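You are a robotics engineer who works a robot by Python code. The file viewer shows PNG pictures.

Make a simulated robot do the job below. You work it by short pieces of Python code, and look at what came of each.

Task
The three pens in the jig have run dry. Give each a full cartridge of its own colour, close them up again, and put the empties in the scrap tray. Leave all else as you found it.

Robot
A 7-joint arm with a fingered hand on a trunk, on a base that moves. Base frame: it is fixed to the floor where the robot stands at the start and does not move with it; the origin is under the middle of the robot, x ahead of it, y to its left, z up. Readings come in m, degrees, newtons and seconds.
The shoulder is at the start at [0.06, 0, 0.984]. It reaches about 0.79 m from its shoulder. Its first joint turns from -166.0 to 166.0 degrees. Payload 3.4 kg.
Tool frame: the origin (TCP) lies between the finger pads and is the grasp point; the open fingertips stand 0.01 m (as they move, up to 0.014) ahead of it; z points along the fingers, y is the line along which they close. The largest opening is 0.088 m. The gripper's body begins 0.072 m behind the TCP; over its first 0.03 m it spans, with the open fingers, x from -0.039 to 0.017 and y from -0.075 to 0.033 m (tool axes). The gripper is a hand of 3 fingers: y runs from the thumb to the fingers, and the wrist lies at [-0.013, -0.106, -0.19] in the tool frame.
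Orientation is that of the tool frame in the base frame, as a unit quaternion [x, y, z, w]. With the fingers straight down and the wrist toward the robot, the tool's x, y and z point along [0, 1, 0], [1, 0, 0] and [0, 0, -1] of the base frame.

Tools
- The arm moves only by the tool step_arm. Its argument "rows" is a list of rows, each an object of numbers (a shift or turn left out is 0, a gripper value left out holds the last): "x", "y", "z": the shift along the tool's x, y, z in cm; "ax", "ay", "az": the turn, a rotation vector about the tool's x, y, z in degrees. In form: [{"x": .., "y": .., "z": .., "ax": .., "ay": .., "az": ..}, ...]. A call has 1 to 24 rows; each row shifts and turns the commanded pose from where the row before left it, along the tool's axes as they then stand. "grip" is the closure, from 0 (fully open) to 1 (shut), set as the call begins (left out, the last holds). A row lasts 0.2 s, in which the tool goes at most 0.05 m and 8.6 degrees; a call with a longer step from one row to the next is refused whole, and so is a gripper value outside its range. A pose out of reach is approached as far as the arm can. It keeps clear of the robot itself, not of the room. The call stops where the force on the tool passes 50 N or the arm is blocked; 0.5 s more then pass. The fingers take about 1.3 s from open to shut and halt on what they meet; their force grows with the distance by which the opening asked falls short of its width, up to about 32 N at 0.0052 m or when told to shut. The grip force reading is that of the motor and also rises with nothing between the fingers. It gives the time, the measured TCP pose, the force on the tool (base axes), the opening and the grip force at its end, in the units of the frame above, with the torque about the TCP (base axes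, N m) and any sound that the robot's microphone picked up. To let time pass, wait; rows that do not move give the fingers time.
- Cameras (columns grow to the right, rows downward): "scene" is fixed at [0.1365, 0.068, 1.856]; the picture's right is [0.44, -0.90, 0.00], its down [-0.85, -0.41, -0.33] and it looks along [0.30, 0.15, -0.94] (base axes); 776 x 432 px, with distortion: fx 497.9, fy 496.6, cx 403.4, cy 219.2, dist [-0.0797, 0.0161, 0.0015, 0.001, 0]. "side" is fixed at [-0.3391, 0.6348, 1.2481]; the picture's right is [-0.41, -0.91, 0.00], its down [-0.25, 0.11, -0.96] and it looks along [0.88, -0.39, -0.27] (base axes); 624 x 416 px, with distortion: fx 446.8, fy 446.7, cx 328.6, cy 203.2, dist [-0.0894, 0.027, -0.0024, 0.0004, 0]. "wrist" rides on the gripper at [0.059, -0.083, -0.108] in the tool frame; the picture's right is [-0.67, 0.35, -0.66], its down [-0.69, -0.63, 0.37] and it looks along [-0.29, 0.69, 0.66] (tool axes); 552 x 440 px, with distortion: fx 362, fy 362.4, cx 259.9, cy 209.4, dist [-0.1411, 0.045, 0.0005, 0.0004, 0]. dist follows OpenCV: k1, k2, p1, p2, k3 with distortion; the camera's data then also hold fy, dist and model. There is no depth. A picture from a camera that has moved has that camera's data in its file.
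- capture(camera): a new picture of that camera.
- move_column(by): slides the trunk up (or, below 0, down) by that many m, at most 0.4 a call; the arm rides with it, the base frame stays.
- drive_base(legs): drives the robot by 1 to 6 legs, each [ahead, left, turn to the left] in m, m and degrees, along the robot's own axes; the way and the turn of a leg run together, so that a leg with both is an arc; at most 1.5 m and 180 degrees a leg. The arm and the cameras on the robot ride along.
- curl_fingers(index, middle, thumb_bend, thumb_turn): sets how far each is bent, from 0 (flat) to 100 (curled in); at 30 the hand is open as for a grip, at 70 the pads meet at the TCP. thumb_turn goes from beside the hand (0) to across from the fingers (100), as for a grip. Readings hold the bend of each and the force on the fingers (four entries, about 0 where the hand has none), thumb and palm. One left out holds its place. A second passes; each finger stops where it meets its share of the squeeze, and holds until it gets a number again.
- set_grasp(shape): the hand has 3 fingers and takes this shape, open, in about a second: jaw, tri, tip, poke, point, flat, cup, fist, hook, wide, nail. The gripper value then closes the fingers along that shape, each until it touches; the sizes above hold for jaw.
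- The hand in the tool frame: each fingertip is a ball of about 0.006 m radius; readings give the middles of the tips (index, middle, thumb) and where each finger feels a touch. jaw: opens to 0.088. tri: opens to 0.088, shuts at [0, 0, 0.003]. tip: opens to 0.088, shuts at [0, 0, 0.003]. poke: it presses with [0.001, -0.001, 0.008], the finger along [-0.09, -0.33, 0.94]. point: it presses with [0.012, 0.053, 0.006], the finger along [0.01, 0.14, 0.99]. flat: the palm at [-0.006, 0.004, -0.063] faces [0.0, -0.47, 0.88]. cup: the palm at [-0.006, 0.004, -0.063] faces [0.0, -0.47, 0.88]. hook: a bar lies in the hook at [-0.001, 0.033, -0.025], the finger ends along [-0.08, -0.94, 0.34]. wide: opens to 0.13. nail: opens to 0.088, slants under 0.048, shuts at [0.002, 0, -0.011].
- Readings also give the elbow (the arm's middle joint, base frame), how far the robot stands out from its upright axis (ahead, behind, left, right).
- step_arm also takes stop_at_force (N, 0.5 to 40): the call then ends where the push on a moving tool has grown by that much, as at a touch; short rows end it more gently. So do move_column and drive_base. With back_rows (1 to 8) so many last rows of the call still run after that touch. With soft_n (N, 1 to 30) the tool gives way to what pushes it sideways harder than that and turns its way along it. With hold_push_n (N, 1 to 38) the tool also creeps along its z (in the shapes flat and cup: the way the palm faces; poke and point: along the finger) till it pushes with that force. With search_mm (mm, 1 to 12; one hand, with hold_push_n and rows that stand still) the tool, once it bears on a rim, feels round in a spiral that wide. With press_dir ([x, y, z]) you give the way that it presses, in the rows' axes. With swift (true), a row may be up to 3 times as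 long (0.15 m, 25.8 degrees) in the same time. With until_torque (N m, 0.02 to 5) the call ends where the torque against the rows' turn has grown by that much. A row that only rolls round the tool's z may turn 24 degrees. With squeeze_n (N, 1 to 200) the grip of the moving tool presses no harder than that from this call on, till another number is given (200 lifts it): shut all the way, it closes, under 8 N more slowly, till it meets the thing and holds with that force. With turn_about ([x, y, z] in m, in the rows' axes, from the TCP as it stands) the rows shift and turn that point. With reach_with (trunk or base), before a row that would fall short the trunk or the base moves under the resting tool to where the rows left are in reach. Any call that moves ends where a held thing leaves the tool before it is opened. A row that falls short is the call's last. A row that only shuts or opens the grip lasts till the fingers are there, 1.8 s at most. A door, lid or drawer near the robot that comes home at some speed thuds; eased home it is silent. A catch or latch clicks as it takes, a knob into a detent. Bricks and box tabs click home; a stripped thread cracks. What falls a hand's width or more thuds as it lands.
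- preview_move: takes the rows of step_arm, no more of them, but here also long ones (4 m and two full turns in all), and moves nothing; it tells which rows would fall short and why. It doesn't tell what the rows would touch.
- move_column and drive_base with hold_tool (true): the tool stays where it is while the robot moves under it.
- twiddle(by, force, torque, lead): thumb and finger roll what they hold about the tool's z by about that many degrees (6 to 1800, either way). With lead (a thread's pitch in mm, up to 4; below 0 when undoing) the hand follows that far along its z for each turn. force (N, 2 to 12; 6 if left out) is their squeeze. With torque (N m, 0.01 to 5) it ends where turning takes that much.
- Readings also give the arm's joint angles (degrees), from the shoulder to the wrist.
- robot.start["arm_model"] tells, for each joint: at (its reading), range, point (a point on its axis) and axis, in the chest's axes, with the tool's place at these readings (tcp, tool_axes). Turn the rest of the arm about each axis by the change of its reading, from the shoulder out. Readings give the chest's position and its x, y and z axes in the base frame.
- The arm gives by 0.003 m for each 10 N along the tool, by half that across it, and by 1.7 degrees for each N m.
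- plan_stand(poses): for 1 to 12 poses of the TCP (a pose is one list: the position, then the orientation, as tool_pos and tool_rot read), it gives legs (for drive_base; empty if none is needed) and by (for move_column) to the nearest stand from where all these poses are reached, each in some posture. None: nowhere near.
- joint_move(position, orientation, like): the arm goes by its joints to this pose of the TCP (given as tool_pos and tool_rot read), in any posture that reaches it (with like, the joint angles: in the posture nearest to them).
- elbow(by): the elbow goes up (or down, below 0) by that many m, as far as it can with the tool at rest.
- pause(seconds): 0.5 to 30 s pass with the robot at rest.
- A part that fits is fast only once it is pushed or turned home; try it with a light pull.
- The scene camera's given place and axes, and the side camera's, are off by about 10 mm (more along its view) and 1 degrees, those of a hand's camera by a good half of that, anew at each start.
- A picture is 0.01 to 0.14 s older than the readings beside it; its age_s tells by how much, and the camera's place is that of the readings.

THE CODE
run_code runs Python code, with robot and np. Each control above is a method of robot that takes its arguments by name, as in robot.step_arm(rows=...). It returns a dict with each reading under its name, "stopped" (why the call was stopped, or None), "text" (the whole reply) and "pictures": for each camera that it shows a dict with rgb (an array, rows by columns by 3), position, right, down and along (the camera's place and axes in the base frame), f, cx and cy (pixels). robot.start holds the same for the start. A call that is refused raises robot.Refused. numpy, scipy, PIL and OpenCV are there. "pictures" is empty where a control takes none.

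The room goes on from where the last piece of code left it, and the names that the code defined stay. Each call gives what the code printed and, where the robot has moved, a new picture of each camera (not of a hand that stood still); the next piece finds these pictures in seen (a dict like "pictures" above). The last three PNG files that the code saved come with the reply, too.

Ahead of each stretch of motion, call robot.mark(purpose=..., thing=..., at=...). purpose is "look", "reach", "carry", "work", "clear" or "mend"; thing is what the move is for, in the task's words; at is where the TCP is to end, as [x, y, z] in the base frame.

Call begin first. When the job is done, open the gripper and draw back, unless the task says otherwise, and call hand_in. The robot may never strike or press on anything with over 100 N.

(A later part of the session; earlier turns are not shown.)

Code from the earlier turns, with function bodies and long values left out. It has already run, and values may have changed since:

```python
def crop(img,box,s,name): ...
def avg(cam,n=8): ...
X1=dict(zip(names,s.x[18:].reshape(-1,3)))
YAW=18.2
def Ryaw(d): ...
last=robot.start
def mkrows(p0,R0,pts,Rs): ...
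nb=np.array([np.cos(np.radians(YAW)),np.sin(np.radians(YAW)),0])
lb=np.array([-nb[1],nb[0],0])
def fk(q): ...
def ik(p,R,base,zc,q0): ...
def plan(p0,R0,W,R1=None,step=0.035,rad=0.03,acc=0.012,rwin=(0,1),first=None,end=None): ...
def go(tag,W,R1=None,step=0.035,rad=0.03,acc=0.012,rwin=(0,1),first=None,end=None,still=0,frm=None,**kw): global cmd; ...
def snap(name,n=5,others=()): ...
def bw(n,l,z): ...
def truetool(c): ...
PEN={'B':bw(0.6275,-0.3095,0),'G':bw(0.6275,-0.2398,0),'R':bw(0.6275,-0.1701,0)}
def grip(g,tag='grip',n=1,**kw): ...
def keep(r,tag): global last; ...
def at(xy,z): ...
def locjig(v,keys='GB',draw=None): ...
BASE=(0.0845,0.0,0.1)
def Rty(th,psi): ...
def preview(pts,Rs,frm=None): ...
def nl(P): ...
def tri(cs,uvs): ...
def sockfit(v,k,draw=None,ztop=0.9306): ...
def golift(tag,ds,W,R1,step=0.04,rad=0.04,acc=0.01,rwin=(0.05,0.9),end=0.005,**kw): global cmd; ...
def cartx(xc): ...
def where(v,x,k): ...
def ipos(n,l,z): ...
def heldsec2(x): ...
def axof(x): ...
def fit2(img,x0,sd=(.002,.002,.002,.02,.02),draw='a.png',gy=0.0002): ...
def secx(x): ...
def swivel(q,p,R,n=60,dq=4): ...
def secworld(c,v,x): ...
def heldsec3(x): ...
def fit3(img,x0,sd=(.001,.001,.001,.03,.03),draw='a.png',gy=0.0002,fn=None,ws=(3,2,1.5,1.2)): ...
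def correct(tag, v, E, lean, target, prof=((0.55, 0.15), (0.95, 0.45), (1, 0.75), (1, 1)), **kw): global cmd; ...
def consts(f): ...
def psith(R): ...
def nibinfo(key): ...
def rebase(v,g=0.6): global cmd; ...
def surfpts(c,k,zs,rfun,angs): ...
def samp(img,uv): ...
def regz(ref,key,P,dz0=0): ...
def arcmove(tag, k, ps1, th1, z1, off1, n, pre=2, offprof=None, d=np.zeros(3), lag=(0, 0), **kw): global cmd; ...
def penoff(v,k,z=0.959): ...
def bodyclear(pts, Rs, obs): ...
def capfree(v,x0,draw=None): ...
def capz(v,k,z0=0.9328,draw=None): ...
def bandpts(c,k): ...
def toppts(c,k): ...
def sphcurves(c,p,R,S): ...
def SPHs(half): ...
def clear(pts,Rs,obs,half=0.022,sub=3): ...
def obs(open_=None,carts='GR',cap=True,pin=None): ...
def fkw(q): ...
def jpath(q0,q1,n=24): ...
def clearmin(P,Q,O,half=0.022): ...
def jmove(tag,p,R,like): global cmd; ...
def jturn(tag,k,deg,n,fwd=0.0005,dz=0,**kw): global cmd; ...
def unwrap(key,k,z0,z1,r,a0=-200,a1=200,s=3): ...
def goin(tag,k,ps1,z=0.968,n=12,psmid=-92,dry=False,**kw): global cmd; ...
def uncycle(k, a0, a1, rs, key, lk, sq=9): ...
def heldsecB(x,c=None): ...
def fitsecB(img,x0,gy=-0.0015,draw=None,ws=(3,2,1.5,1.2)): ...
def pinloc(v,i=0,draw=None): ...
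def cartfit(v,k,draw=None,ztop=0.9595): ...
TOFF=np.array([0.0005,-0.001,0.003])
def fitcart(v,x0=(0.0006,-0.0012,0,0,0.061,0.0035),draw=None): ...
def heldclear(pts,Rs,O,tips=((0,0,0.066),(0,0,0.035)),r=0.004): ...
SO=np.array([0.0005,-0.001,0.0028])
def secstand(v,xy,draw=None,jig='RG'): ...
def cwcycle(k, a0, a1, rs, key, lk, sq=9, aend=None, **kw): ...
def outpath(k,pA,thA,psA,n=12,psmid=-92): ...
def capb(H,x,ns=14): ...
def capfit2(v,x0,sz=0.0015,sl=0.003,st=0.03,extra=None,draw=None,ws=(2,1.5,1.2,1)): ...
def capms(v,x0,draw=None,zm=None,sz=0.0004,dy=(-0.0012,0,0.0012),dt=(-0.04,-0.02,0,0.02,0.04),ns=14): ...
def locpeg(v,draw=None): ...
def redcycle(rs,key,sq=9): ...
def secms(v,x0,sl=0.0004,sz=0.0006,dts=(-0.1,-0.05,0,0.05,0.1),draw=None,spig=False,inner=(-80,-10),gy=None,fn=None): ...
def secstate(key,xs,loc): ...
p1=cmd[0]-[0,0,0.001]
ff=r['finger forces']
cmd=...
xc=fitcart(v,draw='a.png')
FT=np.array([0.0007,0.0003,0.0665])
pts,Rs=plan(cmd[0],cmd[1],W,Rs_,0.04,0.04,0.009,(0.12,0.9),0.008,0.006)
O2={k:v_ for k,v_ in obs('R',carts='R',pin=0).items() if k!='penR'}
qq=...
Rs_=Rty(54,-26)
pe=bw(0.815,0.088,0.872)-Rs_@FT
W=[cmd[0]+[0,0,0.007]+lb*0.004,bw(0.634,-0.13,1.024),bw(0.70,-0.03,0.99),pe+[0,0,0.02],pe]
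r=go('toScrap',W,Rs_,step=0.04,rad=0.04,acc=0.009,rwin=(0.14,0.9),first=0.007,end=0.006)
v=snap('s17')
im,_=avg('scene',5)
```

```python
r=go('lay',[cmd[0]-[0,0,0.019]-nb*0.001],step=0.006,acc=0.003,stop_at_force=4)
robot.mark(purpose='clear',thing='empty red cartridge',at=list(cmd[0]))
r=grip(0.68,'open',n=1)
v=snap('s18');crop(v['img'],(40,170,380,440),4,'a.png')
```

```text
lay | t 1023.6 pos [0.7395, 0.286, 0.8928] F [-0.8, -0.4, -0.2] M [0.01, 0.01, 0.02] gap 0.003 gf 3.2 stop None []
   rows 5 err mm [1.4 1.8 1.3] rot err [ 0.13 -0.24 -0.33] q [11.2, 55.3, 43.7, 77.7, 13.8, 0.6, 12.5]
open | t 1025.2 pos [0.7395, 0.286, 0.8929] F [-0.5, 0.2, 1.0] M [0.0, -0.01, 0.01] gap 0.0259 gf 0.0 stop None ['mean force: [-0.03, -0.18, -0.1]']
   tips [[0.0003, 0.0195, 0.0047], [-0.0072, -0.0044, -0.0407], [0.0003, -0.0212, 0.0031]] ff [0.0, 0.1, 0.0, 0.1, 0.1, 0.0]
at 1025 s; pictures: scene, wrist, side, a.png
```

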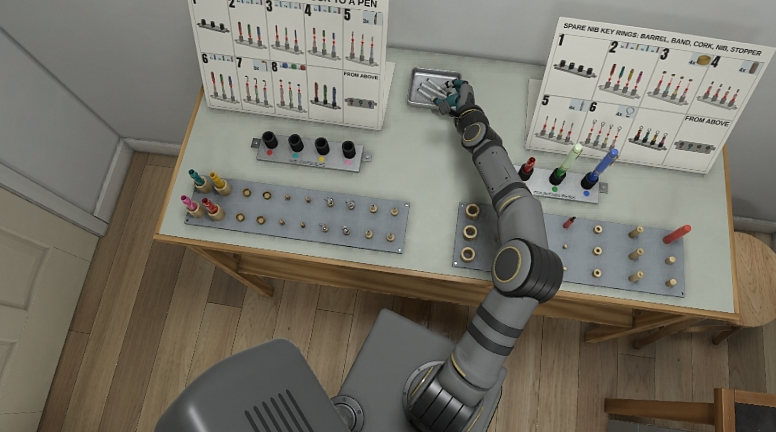

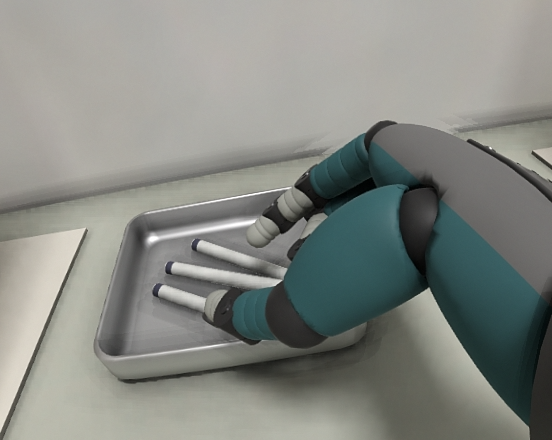

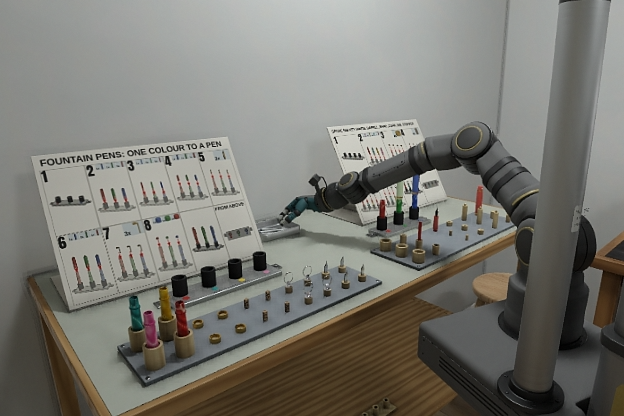

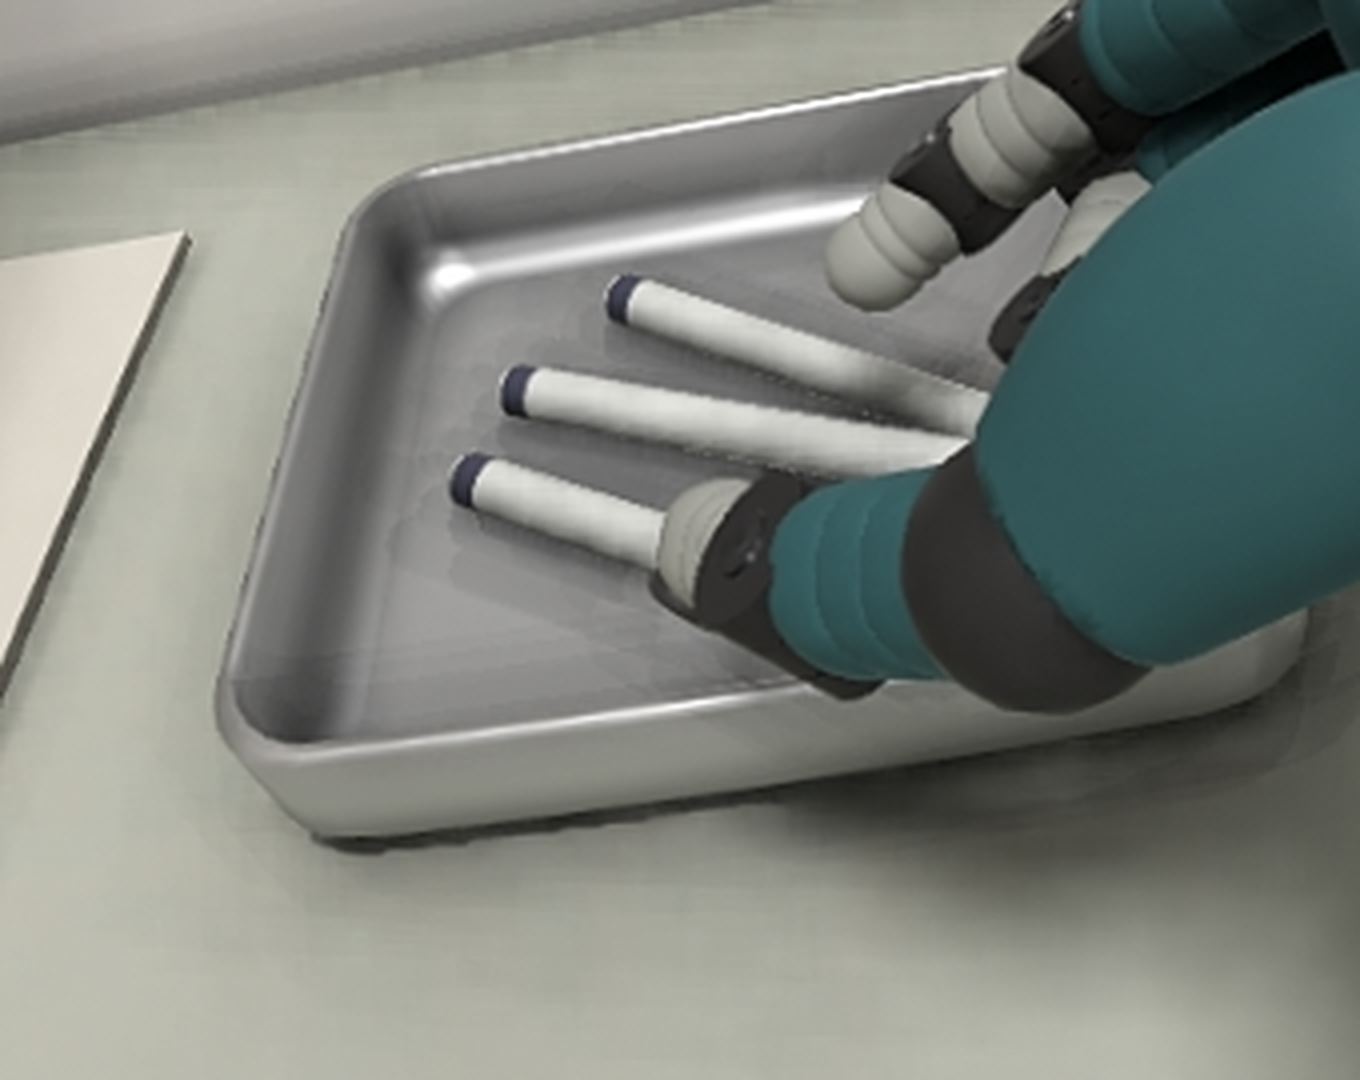

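```python
Rc=Ryaw(YAW-20);ph=at(X1['cartR'],0.9365)-Rc@TOFF
W=[cmd[0]+[0,0,0.045]-nb*0.02,bw(0.64,-0.03,0.975),bw(0.50,-0.118,0.965),ph]
pts,Rs=plan(cmd[0],cmd[1],W,Rc,0.045,0.04,0.011,(0.05,0.8),0.01,0.005)
O2={k:v_ for k,v_ in obs('R',carts='R',pin=0).items() if k!='penR'};O2['barrel']=(PEN['R'],0.008,0.942);O2['cardedge']=(bw(0.72,-0.175,0),0.02,1.0)
print(len(pts),clear([cmd[0]]+list(pts),[cmd[1]]+list(Rs),O2,half=0.021))
rp=robot.preview_move(rows=mkrows(cmd[0],cmd[1],list(pts)+[ph-[0,0,0.017]],list(Rs)+[Rc]));print(rp['text'])
qq=np.array(last['joint angles'])
for p,R in zip(pts,Rs): qq,e=ik(p,R,BASE,0.982,qq)
print(np.round(qq).astype(int),round(e,1))
```

```text
13 {'penB': (184, 10.7, 4), 'penG': (122, 0.0, 10), 'cartR': (10, 12.0, 2), 'cap': (320, 13.0, 4), 'tall0': (251, 13.0, 1), 'tall1': (250, 13.0, 1), 'tall2': (257, 13.0, 1), 'sec': (109, 13.0, 1), 'barrel': (65, 0.0, 10), 'cardedge': (80, 0.0, 10)}
every row is in reach
fingertips at the last pose, as now bent (base frame): [[0.514, 0.026, 0.917], [0.49, 0.019, 0.961], [0.473, 0.027, 0.918]]
[  5 -19   7 136  -1  26   5] 0.0
at 1025 s; pictures: scene, wrist, side
```

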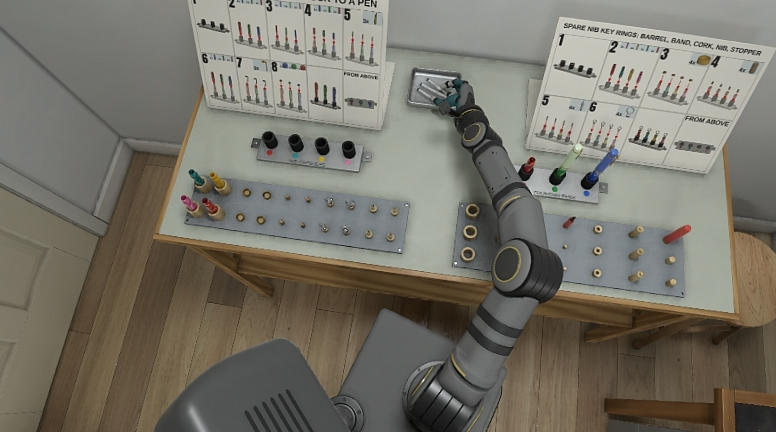

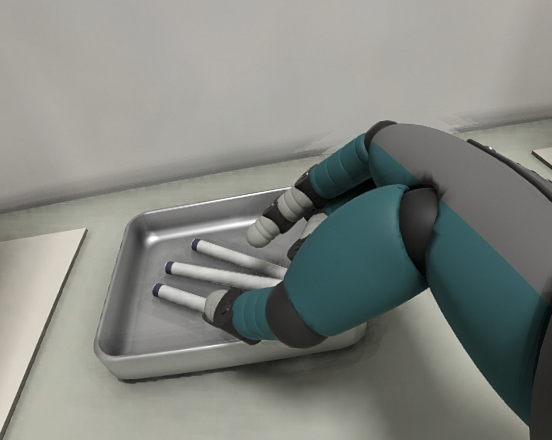

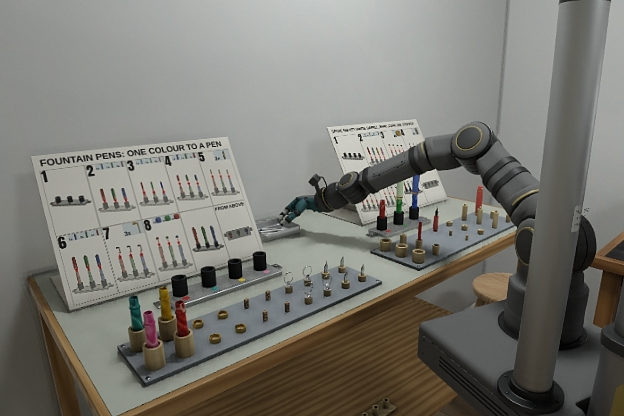

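```python
W=[cmd[0]+[0,0,0.045]-nb*0.02,bw(0.64,-0.03,0.975),bw(0.485,-0.125,0.968),ph]
robot.mark(purpose='reach',thing='full red cartridge',at=list(ph-[0,0,0.017]))
r=go('toFull',W,Rc,step=0.045,rad=0.04,acc=0.011,rwin=(0.05,0.8),first=0.01,end=0.005,grip=0.68)
v=snap('s19');xs_,off=sockfit(v,'cartR',draw='a.png')
```

```text
toFull | t 1028.3 pos [0.4923, 0.0264, 0.937] F [-0.3, -0.1, -0.1] M [0.03, 0.0, -0.02] gap 0.0261 gf 0.0 stop None []
   rows 13 err mm [-0.7  2.6 -2.5] rot err [-0.08 -0.24 -0.47] q [2.0, -18.3, 5.3, 135.9, -4.4, 25.4, 9.3]
[491.39  26.54   0.1    7.95 881.18   0.07  -0.15 926.4    3.41] [0.35 0.25 0.77 0.07 0.35 0.24 0.17 0.46 0.04] (68, 68, 0.13) in tool [-1.14 -0.28 18.65]
at 1028 s; pictures: scene, wrist, side, a.png
```

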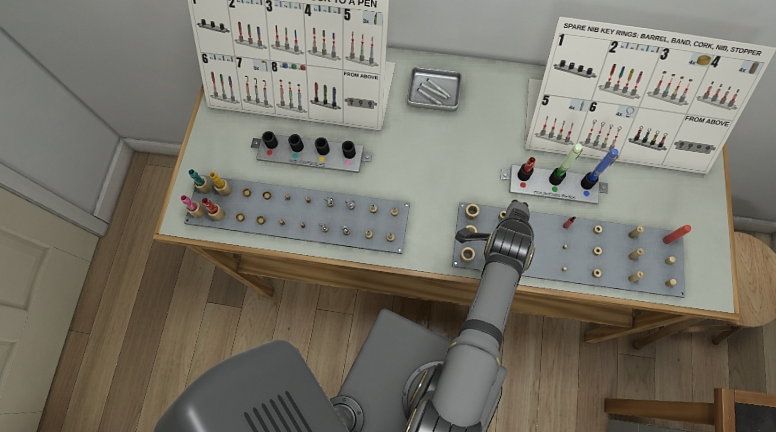

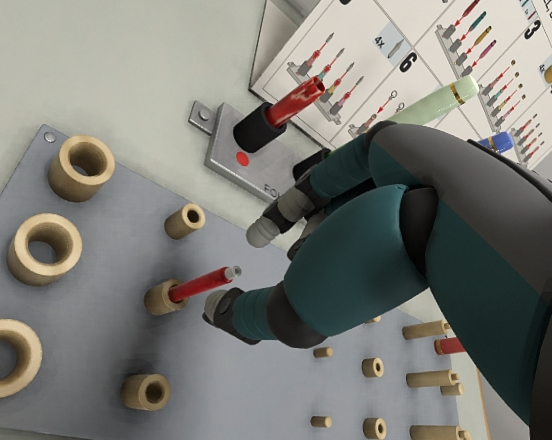

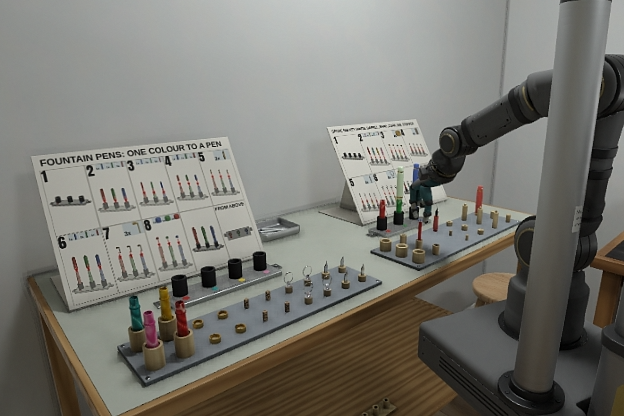

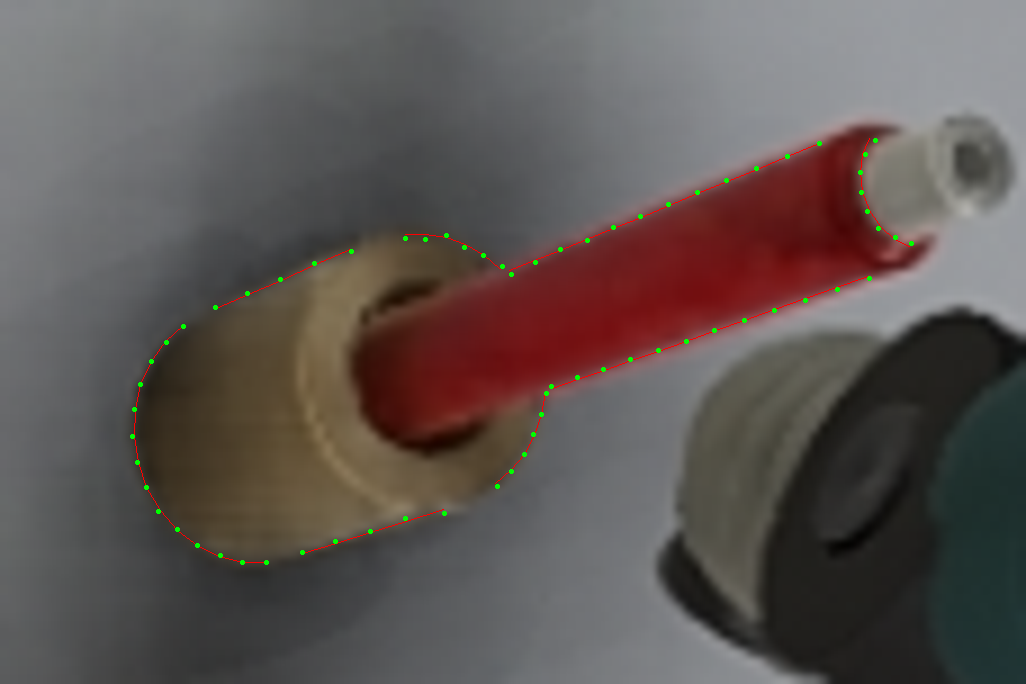

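```python
p1=cmd[0]+cmd[1]@(off-TOFF)
r=go('down',[p1],step=0.006,acc=0.003,grip=0.74)
v=snap('s20');xs_,off=sockfit(v,'cartR',draw='a.png')
```

```text
down | t 1029.4 pos [0.4929, 0.0253, 0.9234] F [0.4, 0.2, 1.0] M [-0.01, -0.03, 0.0] gap 0.0247 gf 0.2 stop None []
   rows 4 err mm [-0.8  3.2 -0.5] rot err [-0.08 -0.24 -0.47] q [2.4, -16.6, 5.4, 137.4, -4.8, 22.2, 9.4]
[492.04  25.91  -0.12   7.98 881.17  -0.03  -0.05 923.51   3.45] [0.37 0.26 0.76 0.07 0.3  0.24 0.17 0.45 0.04] (66, 68, 0.12) in tool [ 0.71 -0.91  5.01]
at 1029 s; pictures: scene, wrist, side, a.png
```

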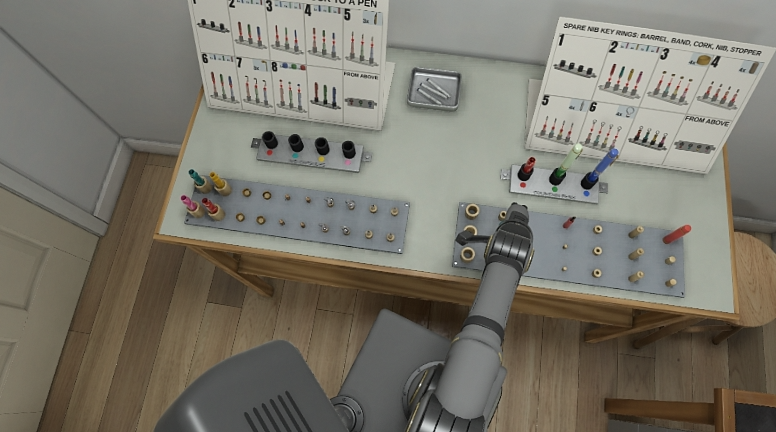

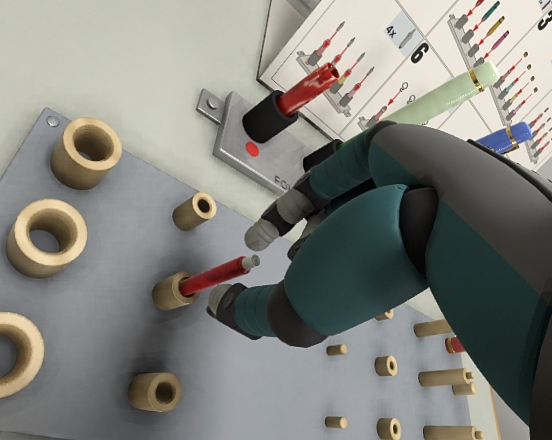

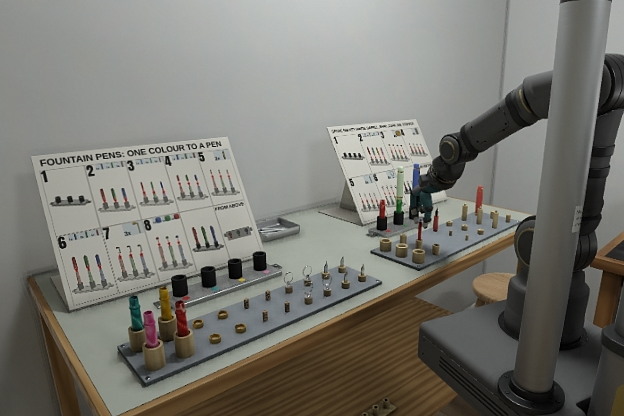

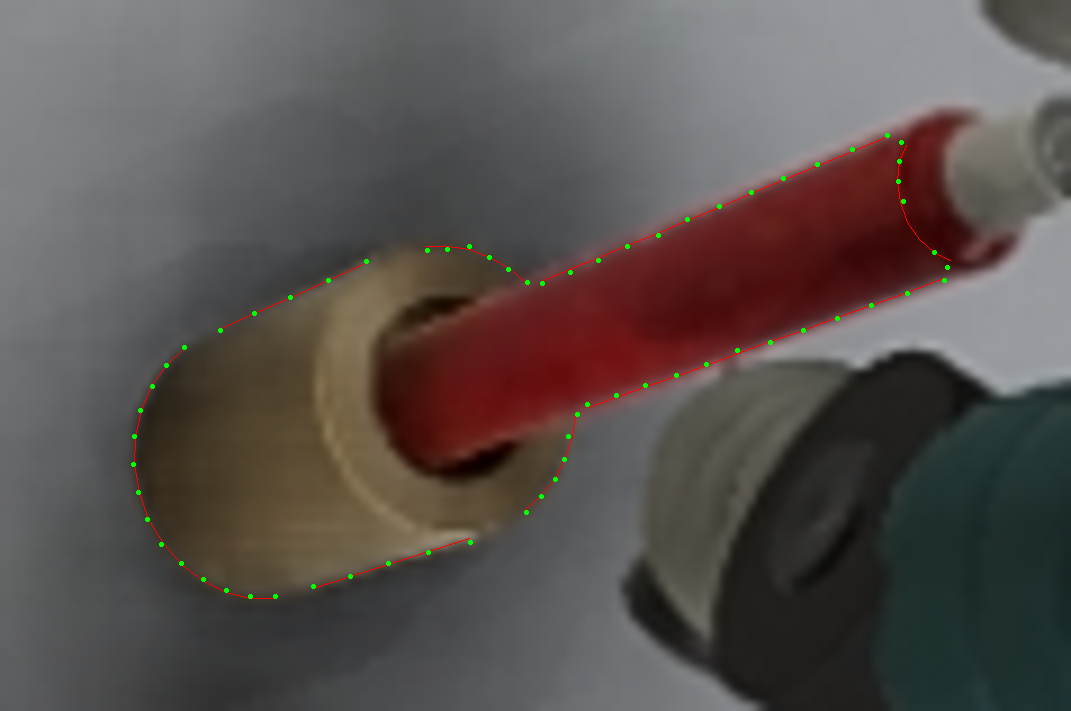

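```python
p1=cmd[0]-[0,0,0.0015]
r=keep(robot.step_arm(rows=mkrows(cmd[0],cmd[1],[p1],[cmd[1]])+[dict(x=0)]*7,grip=1,squeeze_n=3),'grip');cmd=[p1,cmd[1]];print(r['fingertips'],r['finger forces'],r.get('touch'))
ff=r['finger forces']
if ff[0]>1.0 and ff[4]>1.0:
    R5=Ryaw(YAW-5);pe=at(PEN['R'],0.951)-R5@np.array([0.0006,-0.001,0.0655])
    robot.mark(purpose='carry',thing='full red cartridge',at=list(pe-[0,0,0.064]))
    r=golift('toPen',[0.003,0.009,0.018,0.030],[bw(0.53,-0.145,1.015),bw(0.605,-0.166,1.028),pe],R5,step=0.035,rad=0.035,acc=0.009,end=0.004)
v=snap('s21');locjig(v,'RG');xc=fitcart(v,draw='a.png');print(cartx(xc));where(v,cartx(xc),'R')
```

```text
grip | t 1031.8 pos [0.494, 0.0257, 0.9217] F [-0.5, -0.7, 3.3] M [0.01, -0.01, 0.01] gap 0.0001 gf 3.3 stop None ['mean force: [0.18, 0.03, 0.72]']
[[0.0018, 0.0048, 0.004], [-0.0068, -0.0034, -0.0428], [0.0006, -0.0098, 0.0026]] [4.5, 0.0, 0.1, 0.0, 4.4, 0.0] [[0.0005, 0.0008, 0.0047], None, [-0.0001, -0.0061, 0.0037]]
toPen | t 1034.8 pos [0.6496, 0.036, 1.0142] F [-0.5, -0.3, -0.2] M [-0.01, 0.0, 0.01] gap 0.0001 gf 3.2 stop None []
   rows 13 [[0.0018, 0.0048, 0.004], [-0.0068, -0.0034, -0.0428], [0.0007, -0.0101, 0.0025]] [4.5, 0.0, 0.1, 0.0, 4.6, 0.1] [-2.5, 13.6, -3.3, 87.2, 12.8, 43.8, -19.6]
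loc [-0.24  2.21 -0.71  0.02  0.03] (96, 96, 0.1) true [0.6495 0.0341 1.015 ] true-cmd [-0.84  0.05 -1.47] [ 0.15  0.11 -0.17]
cart [ 0.75 -1.3 ] [ 0.61 -2.37] [61.44  3.5 ] (44, 44, 0.1)
[ 0.0014 -0.0038  0.0644 -0.0107  0.0413]
end off axis mm [-3.92  0.37  9.59] lean deg [ 2.56 -0.21]
at 1035 s; pictures: scene, wrist, side, a.png
```

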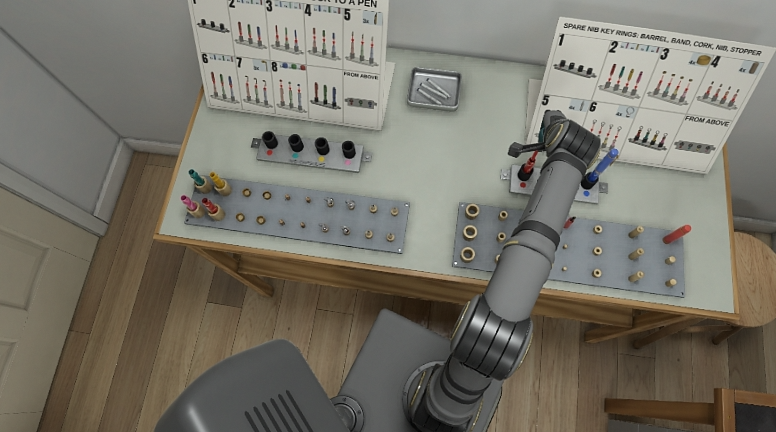

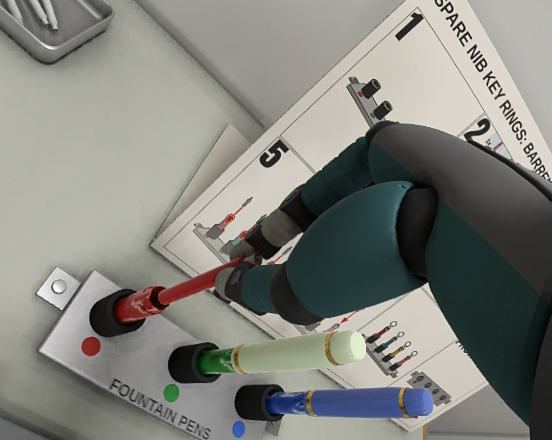

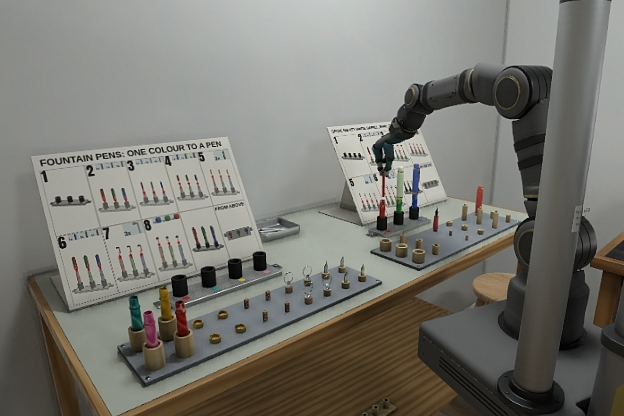

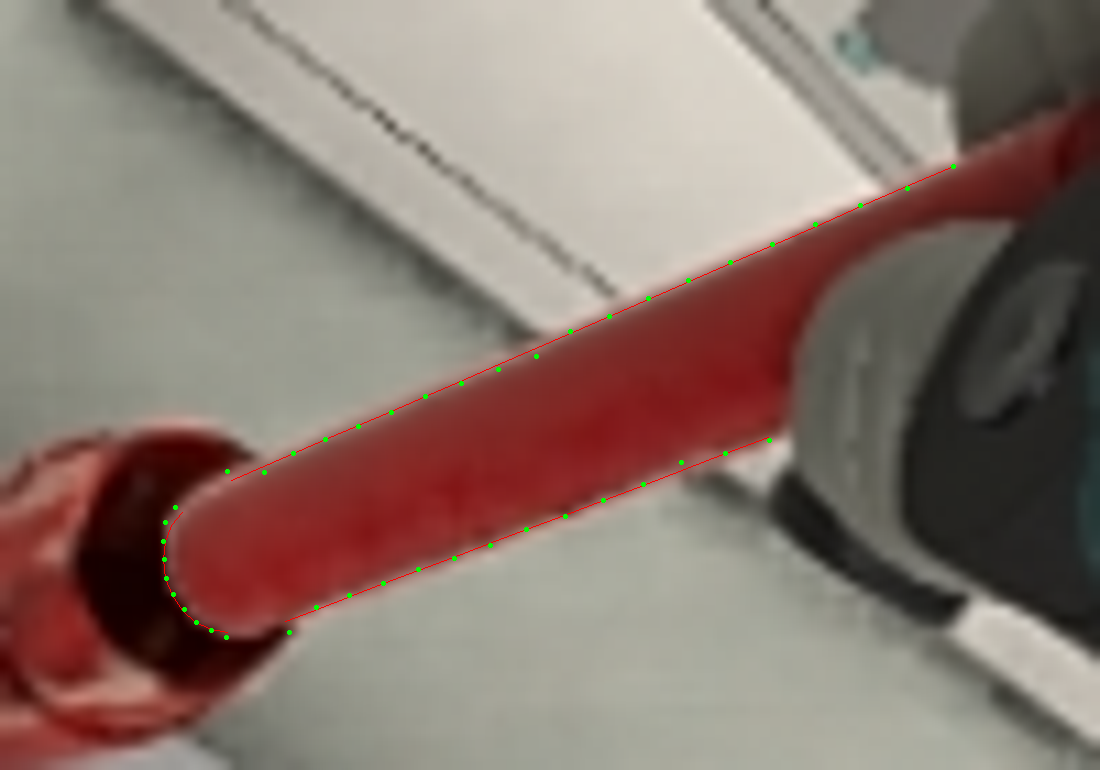

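```python
def cartstate(v,xc):
    y=cartx(xc);p,R=truetool(v['true']);E=p+R@y[:3];a=R@np.array([y[3],y[4],-1.]);return E,np.degrees(a[:2]/a[2])
E,lean=cartstate(v,xc)
r=correct('align',v,E,lean,at(PEN['R'],0.9440),prof=((0.45,0.2),(0.85,0.55),(1,1)),stop_at_force=2)
v=snap('s22');locjig(v,'RG');xc=fitcart(v,x0=xc,draw='a.png');where(v,cartx(xc),'R');E,lean=cartstate(v,xc)
if np.linalg.norm((E-at(PEN['R'],0))[:2])<0.0015 and not r['stopped']:
    prof=[(0.8,0.02),(1,0.06)]+[(1,g) for g in np.linspace(0.06,1,12)[1:]]
    r=correct('insert',v,E,lean*0.7,at(PEN['R'],0.8872),prof=prof,stop_at_force=2.5)
    v=snap('s23');locjig(v,'RG');crop(v['img'],(100,200,320,380),5,'b.png')
```

```text
align | t 1036.0 pos [0.6512, 0.0367, 1.0084] F [-0.2, -0.8, -0.1] M [-0.04, -0.03, 0.0] gap 0.0001 gf 3.1 stop None []
   [4.5, 0.0, 0.0, 0.0, 4.5, 0.1] [[0.0011, 0.0022, 0.0038], None, [0.0005, -0.0051, 0.0025]]
loc [1.23 0.01 0.91 0.05 0.02] (96, 96, 0.09) true [0.6504 0.0345 1.0097] true-cmd [-0.15  0.5   1.17] [ 0.   -0.17 -0.09]
cart [ 0.77 -1.24] [ 0.62 -2.61] [61.34  3.49] (44, 44, 0.12)
end off axis mm [-0.17  0.5   4.26] lean deg [0.07 0.04]
insert | t 1039.0 pos [0.6524, 0.0354, 0.9508] F [0.3, -0.6, -0.4] M [0.0, -0.05, 0.0] gap 0.0001 gf 3.0 stop None []
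   [4.5, 0.0, 0.1, 0.1, 4.5, 0.0] [[0.0008, 0.0021, 0.0041], None, [0.0006, -0.0048, 0.0034]]
loc [ 0.33  0.52 -0.99  0.08  0.03] (96, 96, 0.06) true [0.6509 0.0343 0.9511] true-cmd [ 0.36  0.36 -0.54] [ 0.01  0.15 -0.07]
at 1039 s; pictures: scene, wrist, side, a.png, b.png
```

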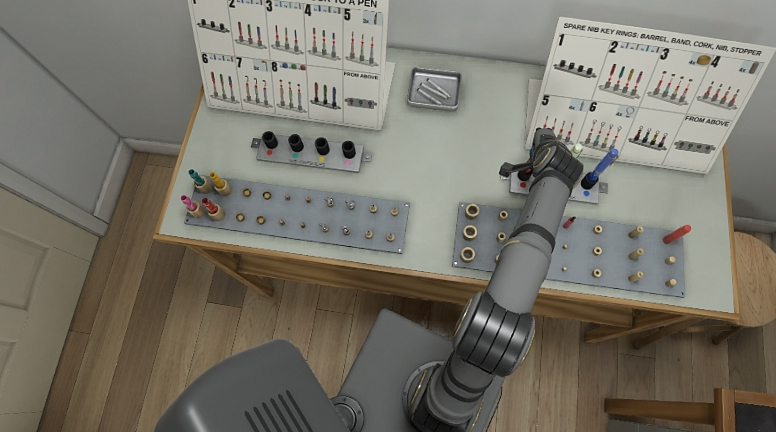

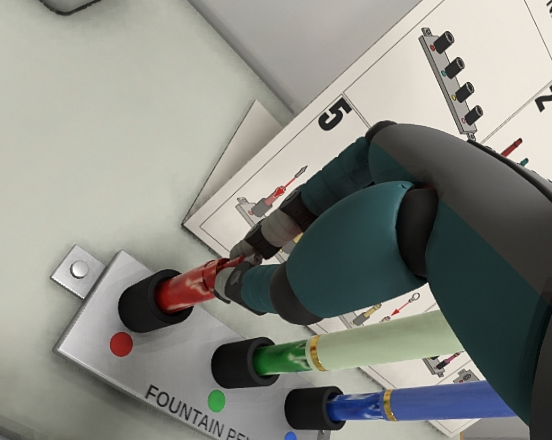

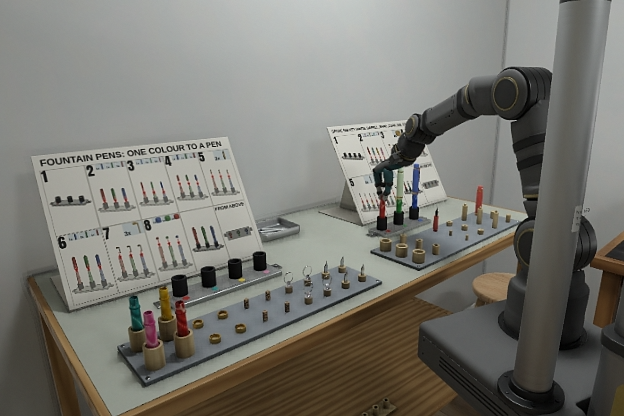

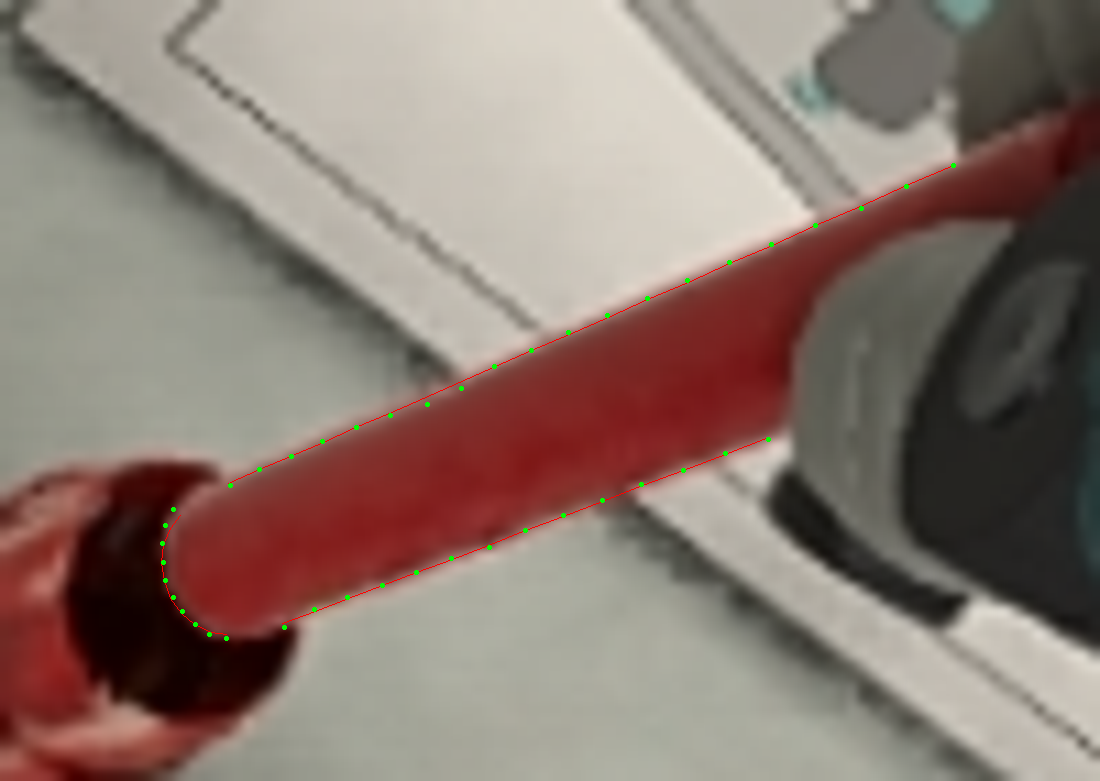

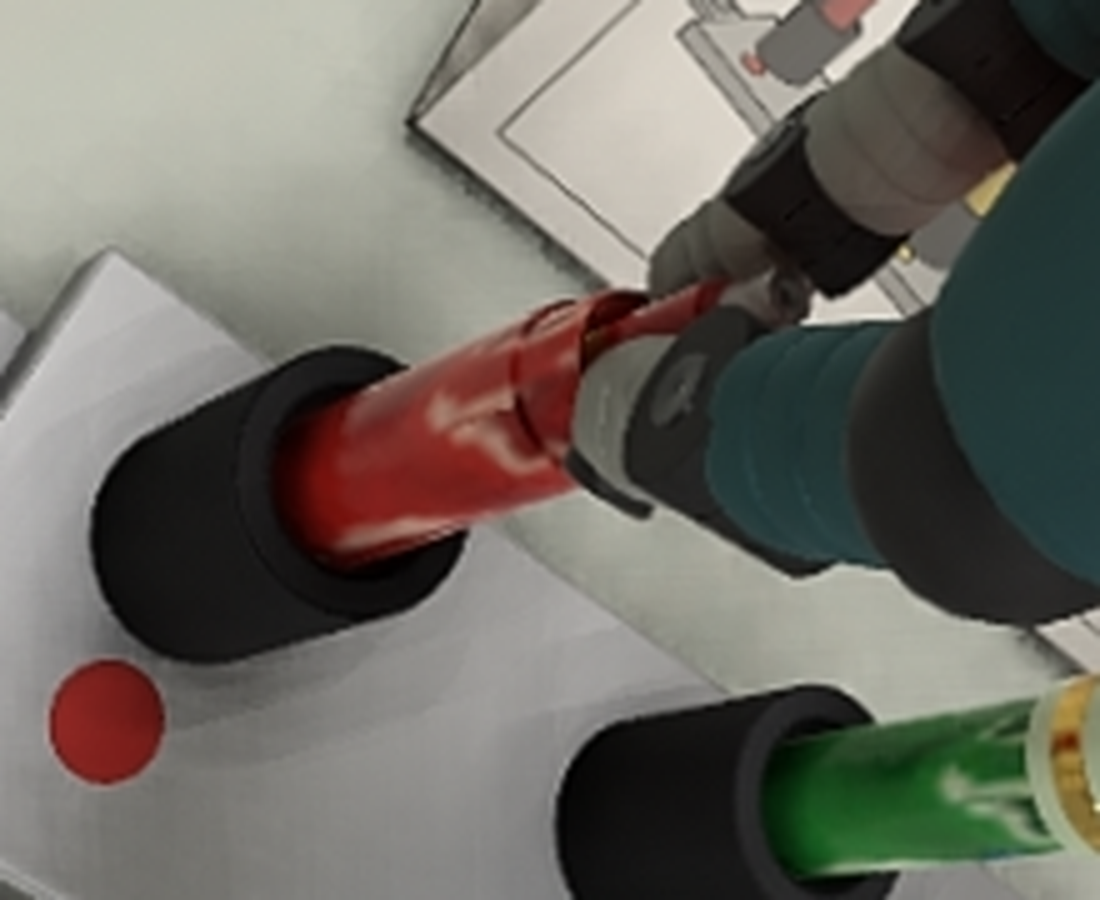

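```python
robot.mark(purpose='clear',thing='full red cartridge',at=list(cmd[0]))
r=grip(0.66,'open',n=1)
v=snap('s24');locjig(v,'RG');xc=cartfit(v,'R',draw='a.png')
R10=Rty(10,0);ph=at(X1['pin0'],0.9030)-R10@SO
W=[cmd[0]+[0,0,0.032],bw(0.575,-0.185,0.985),bw(0.53,-0.255,0.965),ph+[0,0,0.03],ph]
pts,Rs=plan(cmd[0],cmd[1],W,R10,0.035,0.025,0.009,(0.2,0.75),0.008,0.005)
O2={k:v_ for k,v_ in obs('R',carts='',pin=0).items() if k!='penR'};O2['full']=(PEN['R'],0.004,0.96)
c=clear([cmd[0]]+list(pts),[cmd[1]]+list(Rs),O2,half=0.021);print(len(pts),c)
if abs(xc[2])<0.0012 and min(v_[0] for v_ in c.values())>=5:
    robot.mark(purpose='reach',thing='red pen section',at=list(ph-[0,0,0.012]))
    r=go('toSec',W,R10,step=0.035,rad=0.025,acc=0.009,rwin=(0.2,0.75),first=0.008,end=0.005)
    v=snap('s25');G,x=secstand(v,X1['pin0'],draw='b.png')
```

```text
open | t 1040.5 pos [0.6525, 0.0353, 0.9509] F [0.7, 0.0, 0.6] M [-0.02, 0.01, 0.02] gap 0.0288 gf 0.1 stop None ['mean force: [-0.1, -0.19, -0.08]']
   tips [[0.0002, 0.021, 0.0038], [-0.0073, -0.0039, -0.0404], [0.0, -0.0224, 0.0026]] ff [0.0, 0.0, 0.0, 0.0, 0.1, 0.0]
loc [ 0.34  0.5  -0.89  0.08  0.03] (94, 96, 0.07) true [0.651  0.0342 0.9511] true-cmd [ 0.46  0.25 -0.52] [-0.    0.14 -0.07]
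cart off axis at z .948 [-0.18  0.21  0.18] [0.32 0.12 0.36] (38, 38, 0.23)
10 {'penB': (59, 6.7, 4), 'penG': (26, 4.7, 4), 'cap': (161, 10.0, 8), 'tall0': (109, 10.0, 7), 'tall1': (111, 10.0, 8), 'tall2': (119, 10.0, 8), 'sec': (6, 7.7, 2), 'full': (9, 0.0, 2)}
toSec | t 1042.9 pos [0.5819, -0.0877, 0.9046] F [-0.4, 0.1, 0.0] M [0.0, 0.0, -0.03] gap 0.0292 gf 0.0 stop None []
   rows 10 err mm [ 0.9  1.7 -1.1] rot err [ 0.11 -0.02  0.01] q [20.4, 16.4, -5.5, 105.6, 48.6, 45.9, -71.2]
loc [ 0.63  0.35 -0.41  0.1  -0.01] (146, 146, 0.11) true-cmd [ 1.21  1.2  -1.17]
sec [ 0.6  -0.78 -0.19] [-0.15 -0.12] (69, 73, 0.14) waist in tool [-3.12 -2.32 13.34]
at 1043 s; pictures: scene, wrist, side, a.png, b.png
```

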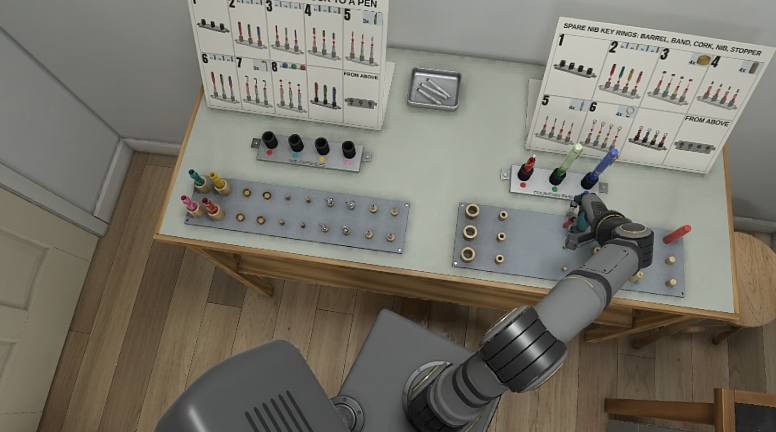

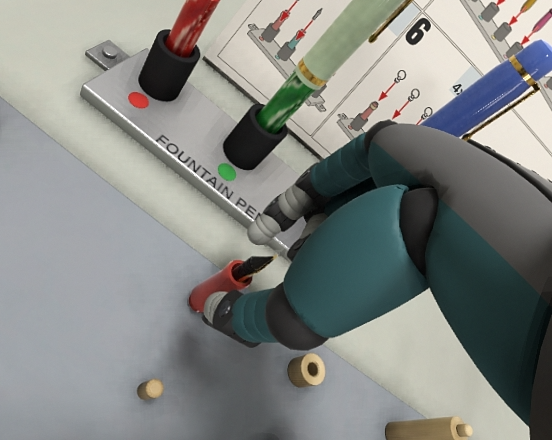

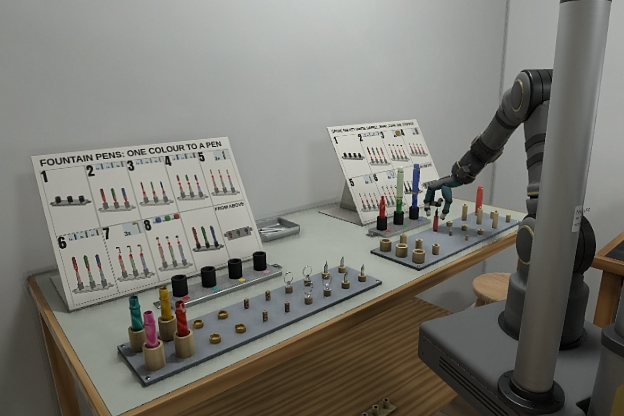

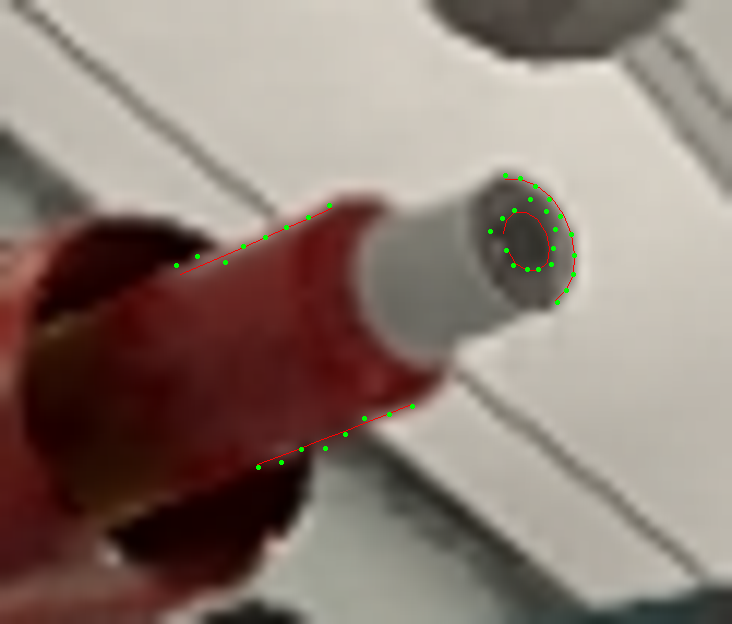

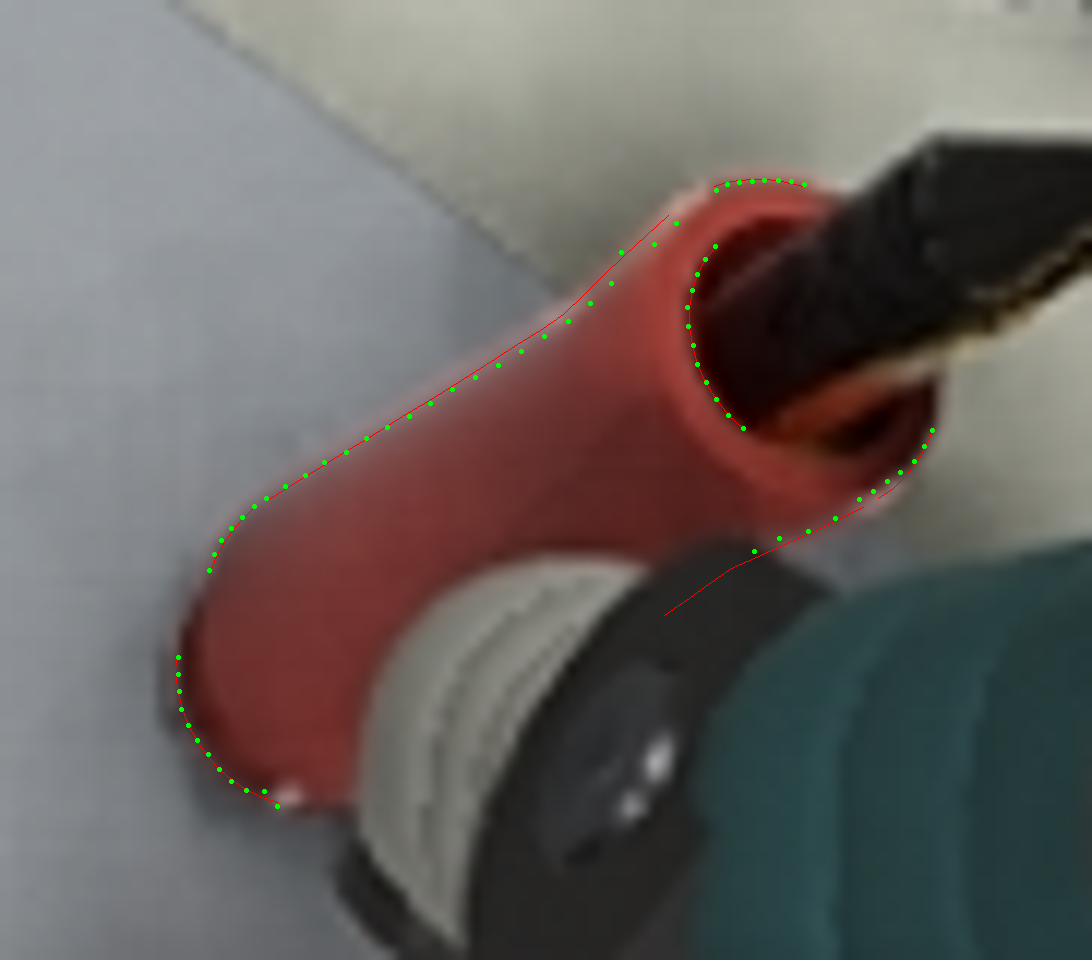

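```python
rebase(v,1.0)
p1=G-R10@SO
r=go('down',[p1],R10,step=0.005,acc=0.003,grip=0.72)
v=snap('s26');G,x=secstand(v,X1['pin0'],draw='b.png')
```

```text
down | t 1044.6 pos [0.5832, -0.0897, 0.8928] F [-0.9, 1.1, 0.4] M [0.01, 0.0, 0.01] gap 0.0229 gf 0.1 stop None []
   rows 4 err mm [ 1.7  0.5 -0.7] rot err [ 0.04 -0.1  -0.15] q [21.0, 17.7, -5.2, 106.1, 50.0, 44.9, -73.4]
loc [-0.3   0.75 -0.25  0.11 -0.01] (146, 146, 0.15) true-cmd [ 0.47 -0.78 -0.17]
sec [ 0.59 -0.67 -0.34] [ 0.2  -0.29] (73, 73, 0.17) waist in tool [ 1.35 -1.06  2.93]
at 1045 s; pictures: scene, wrist, side, b.png
```

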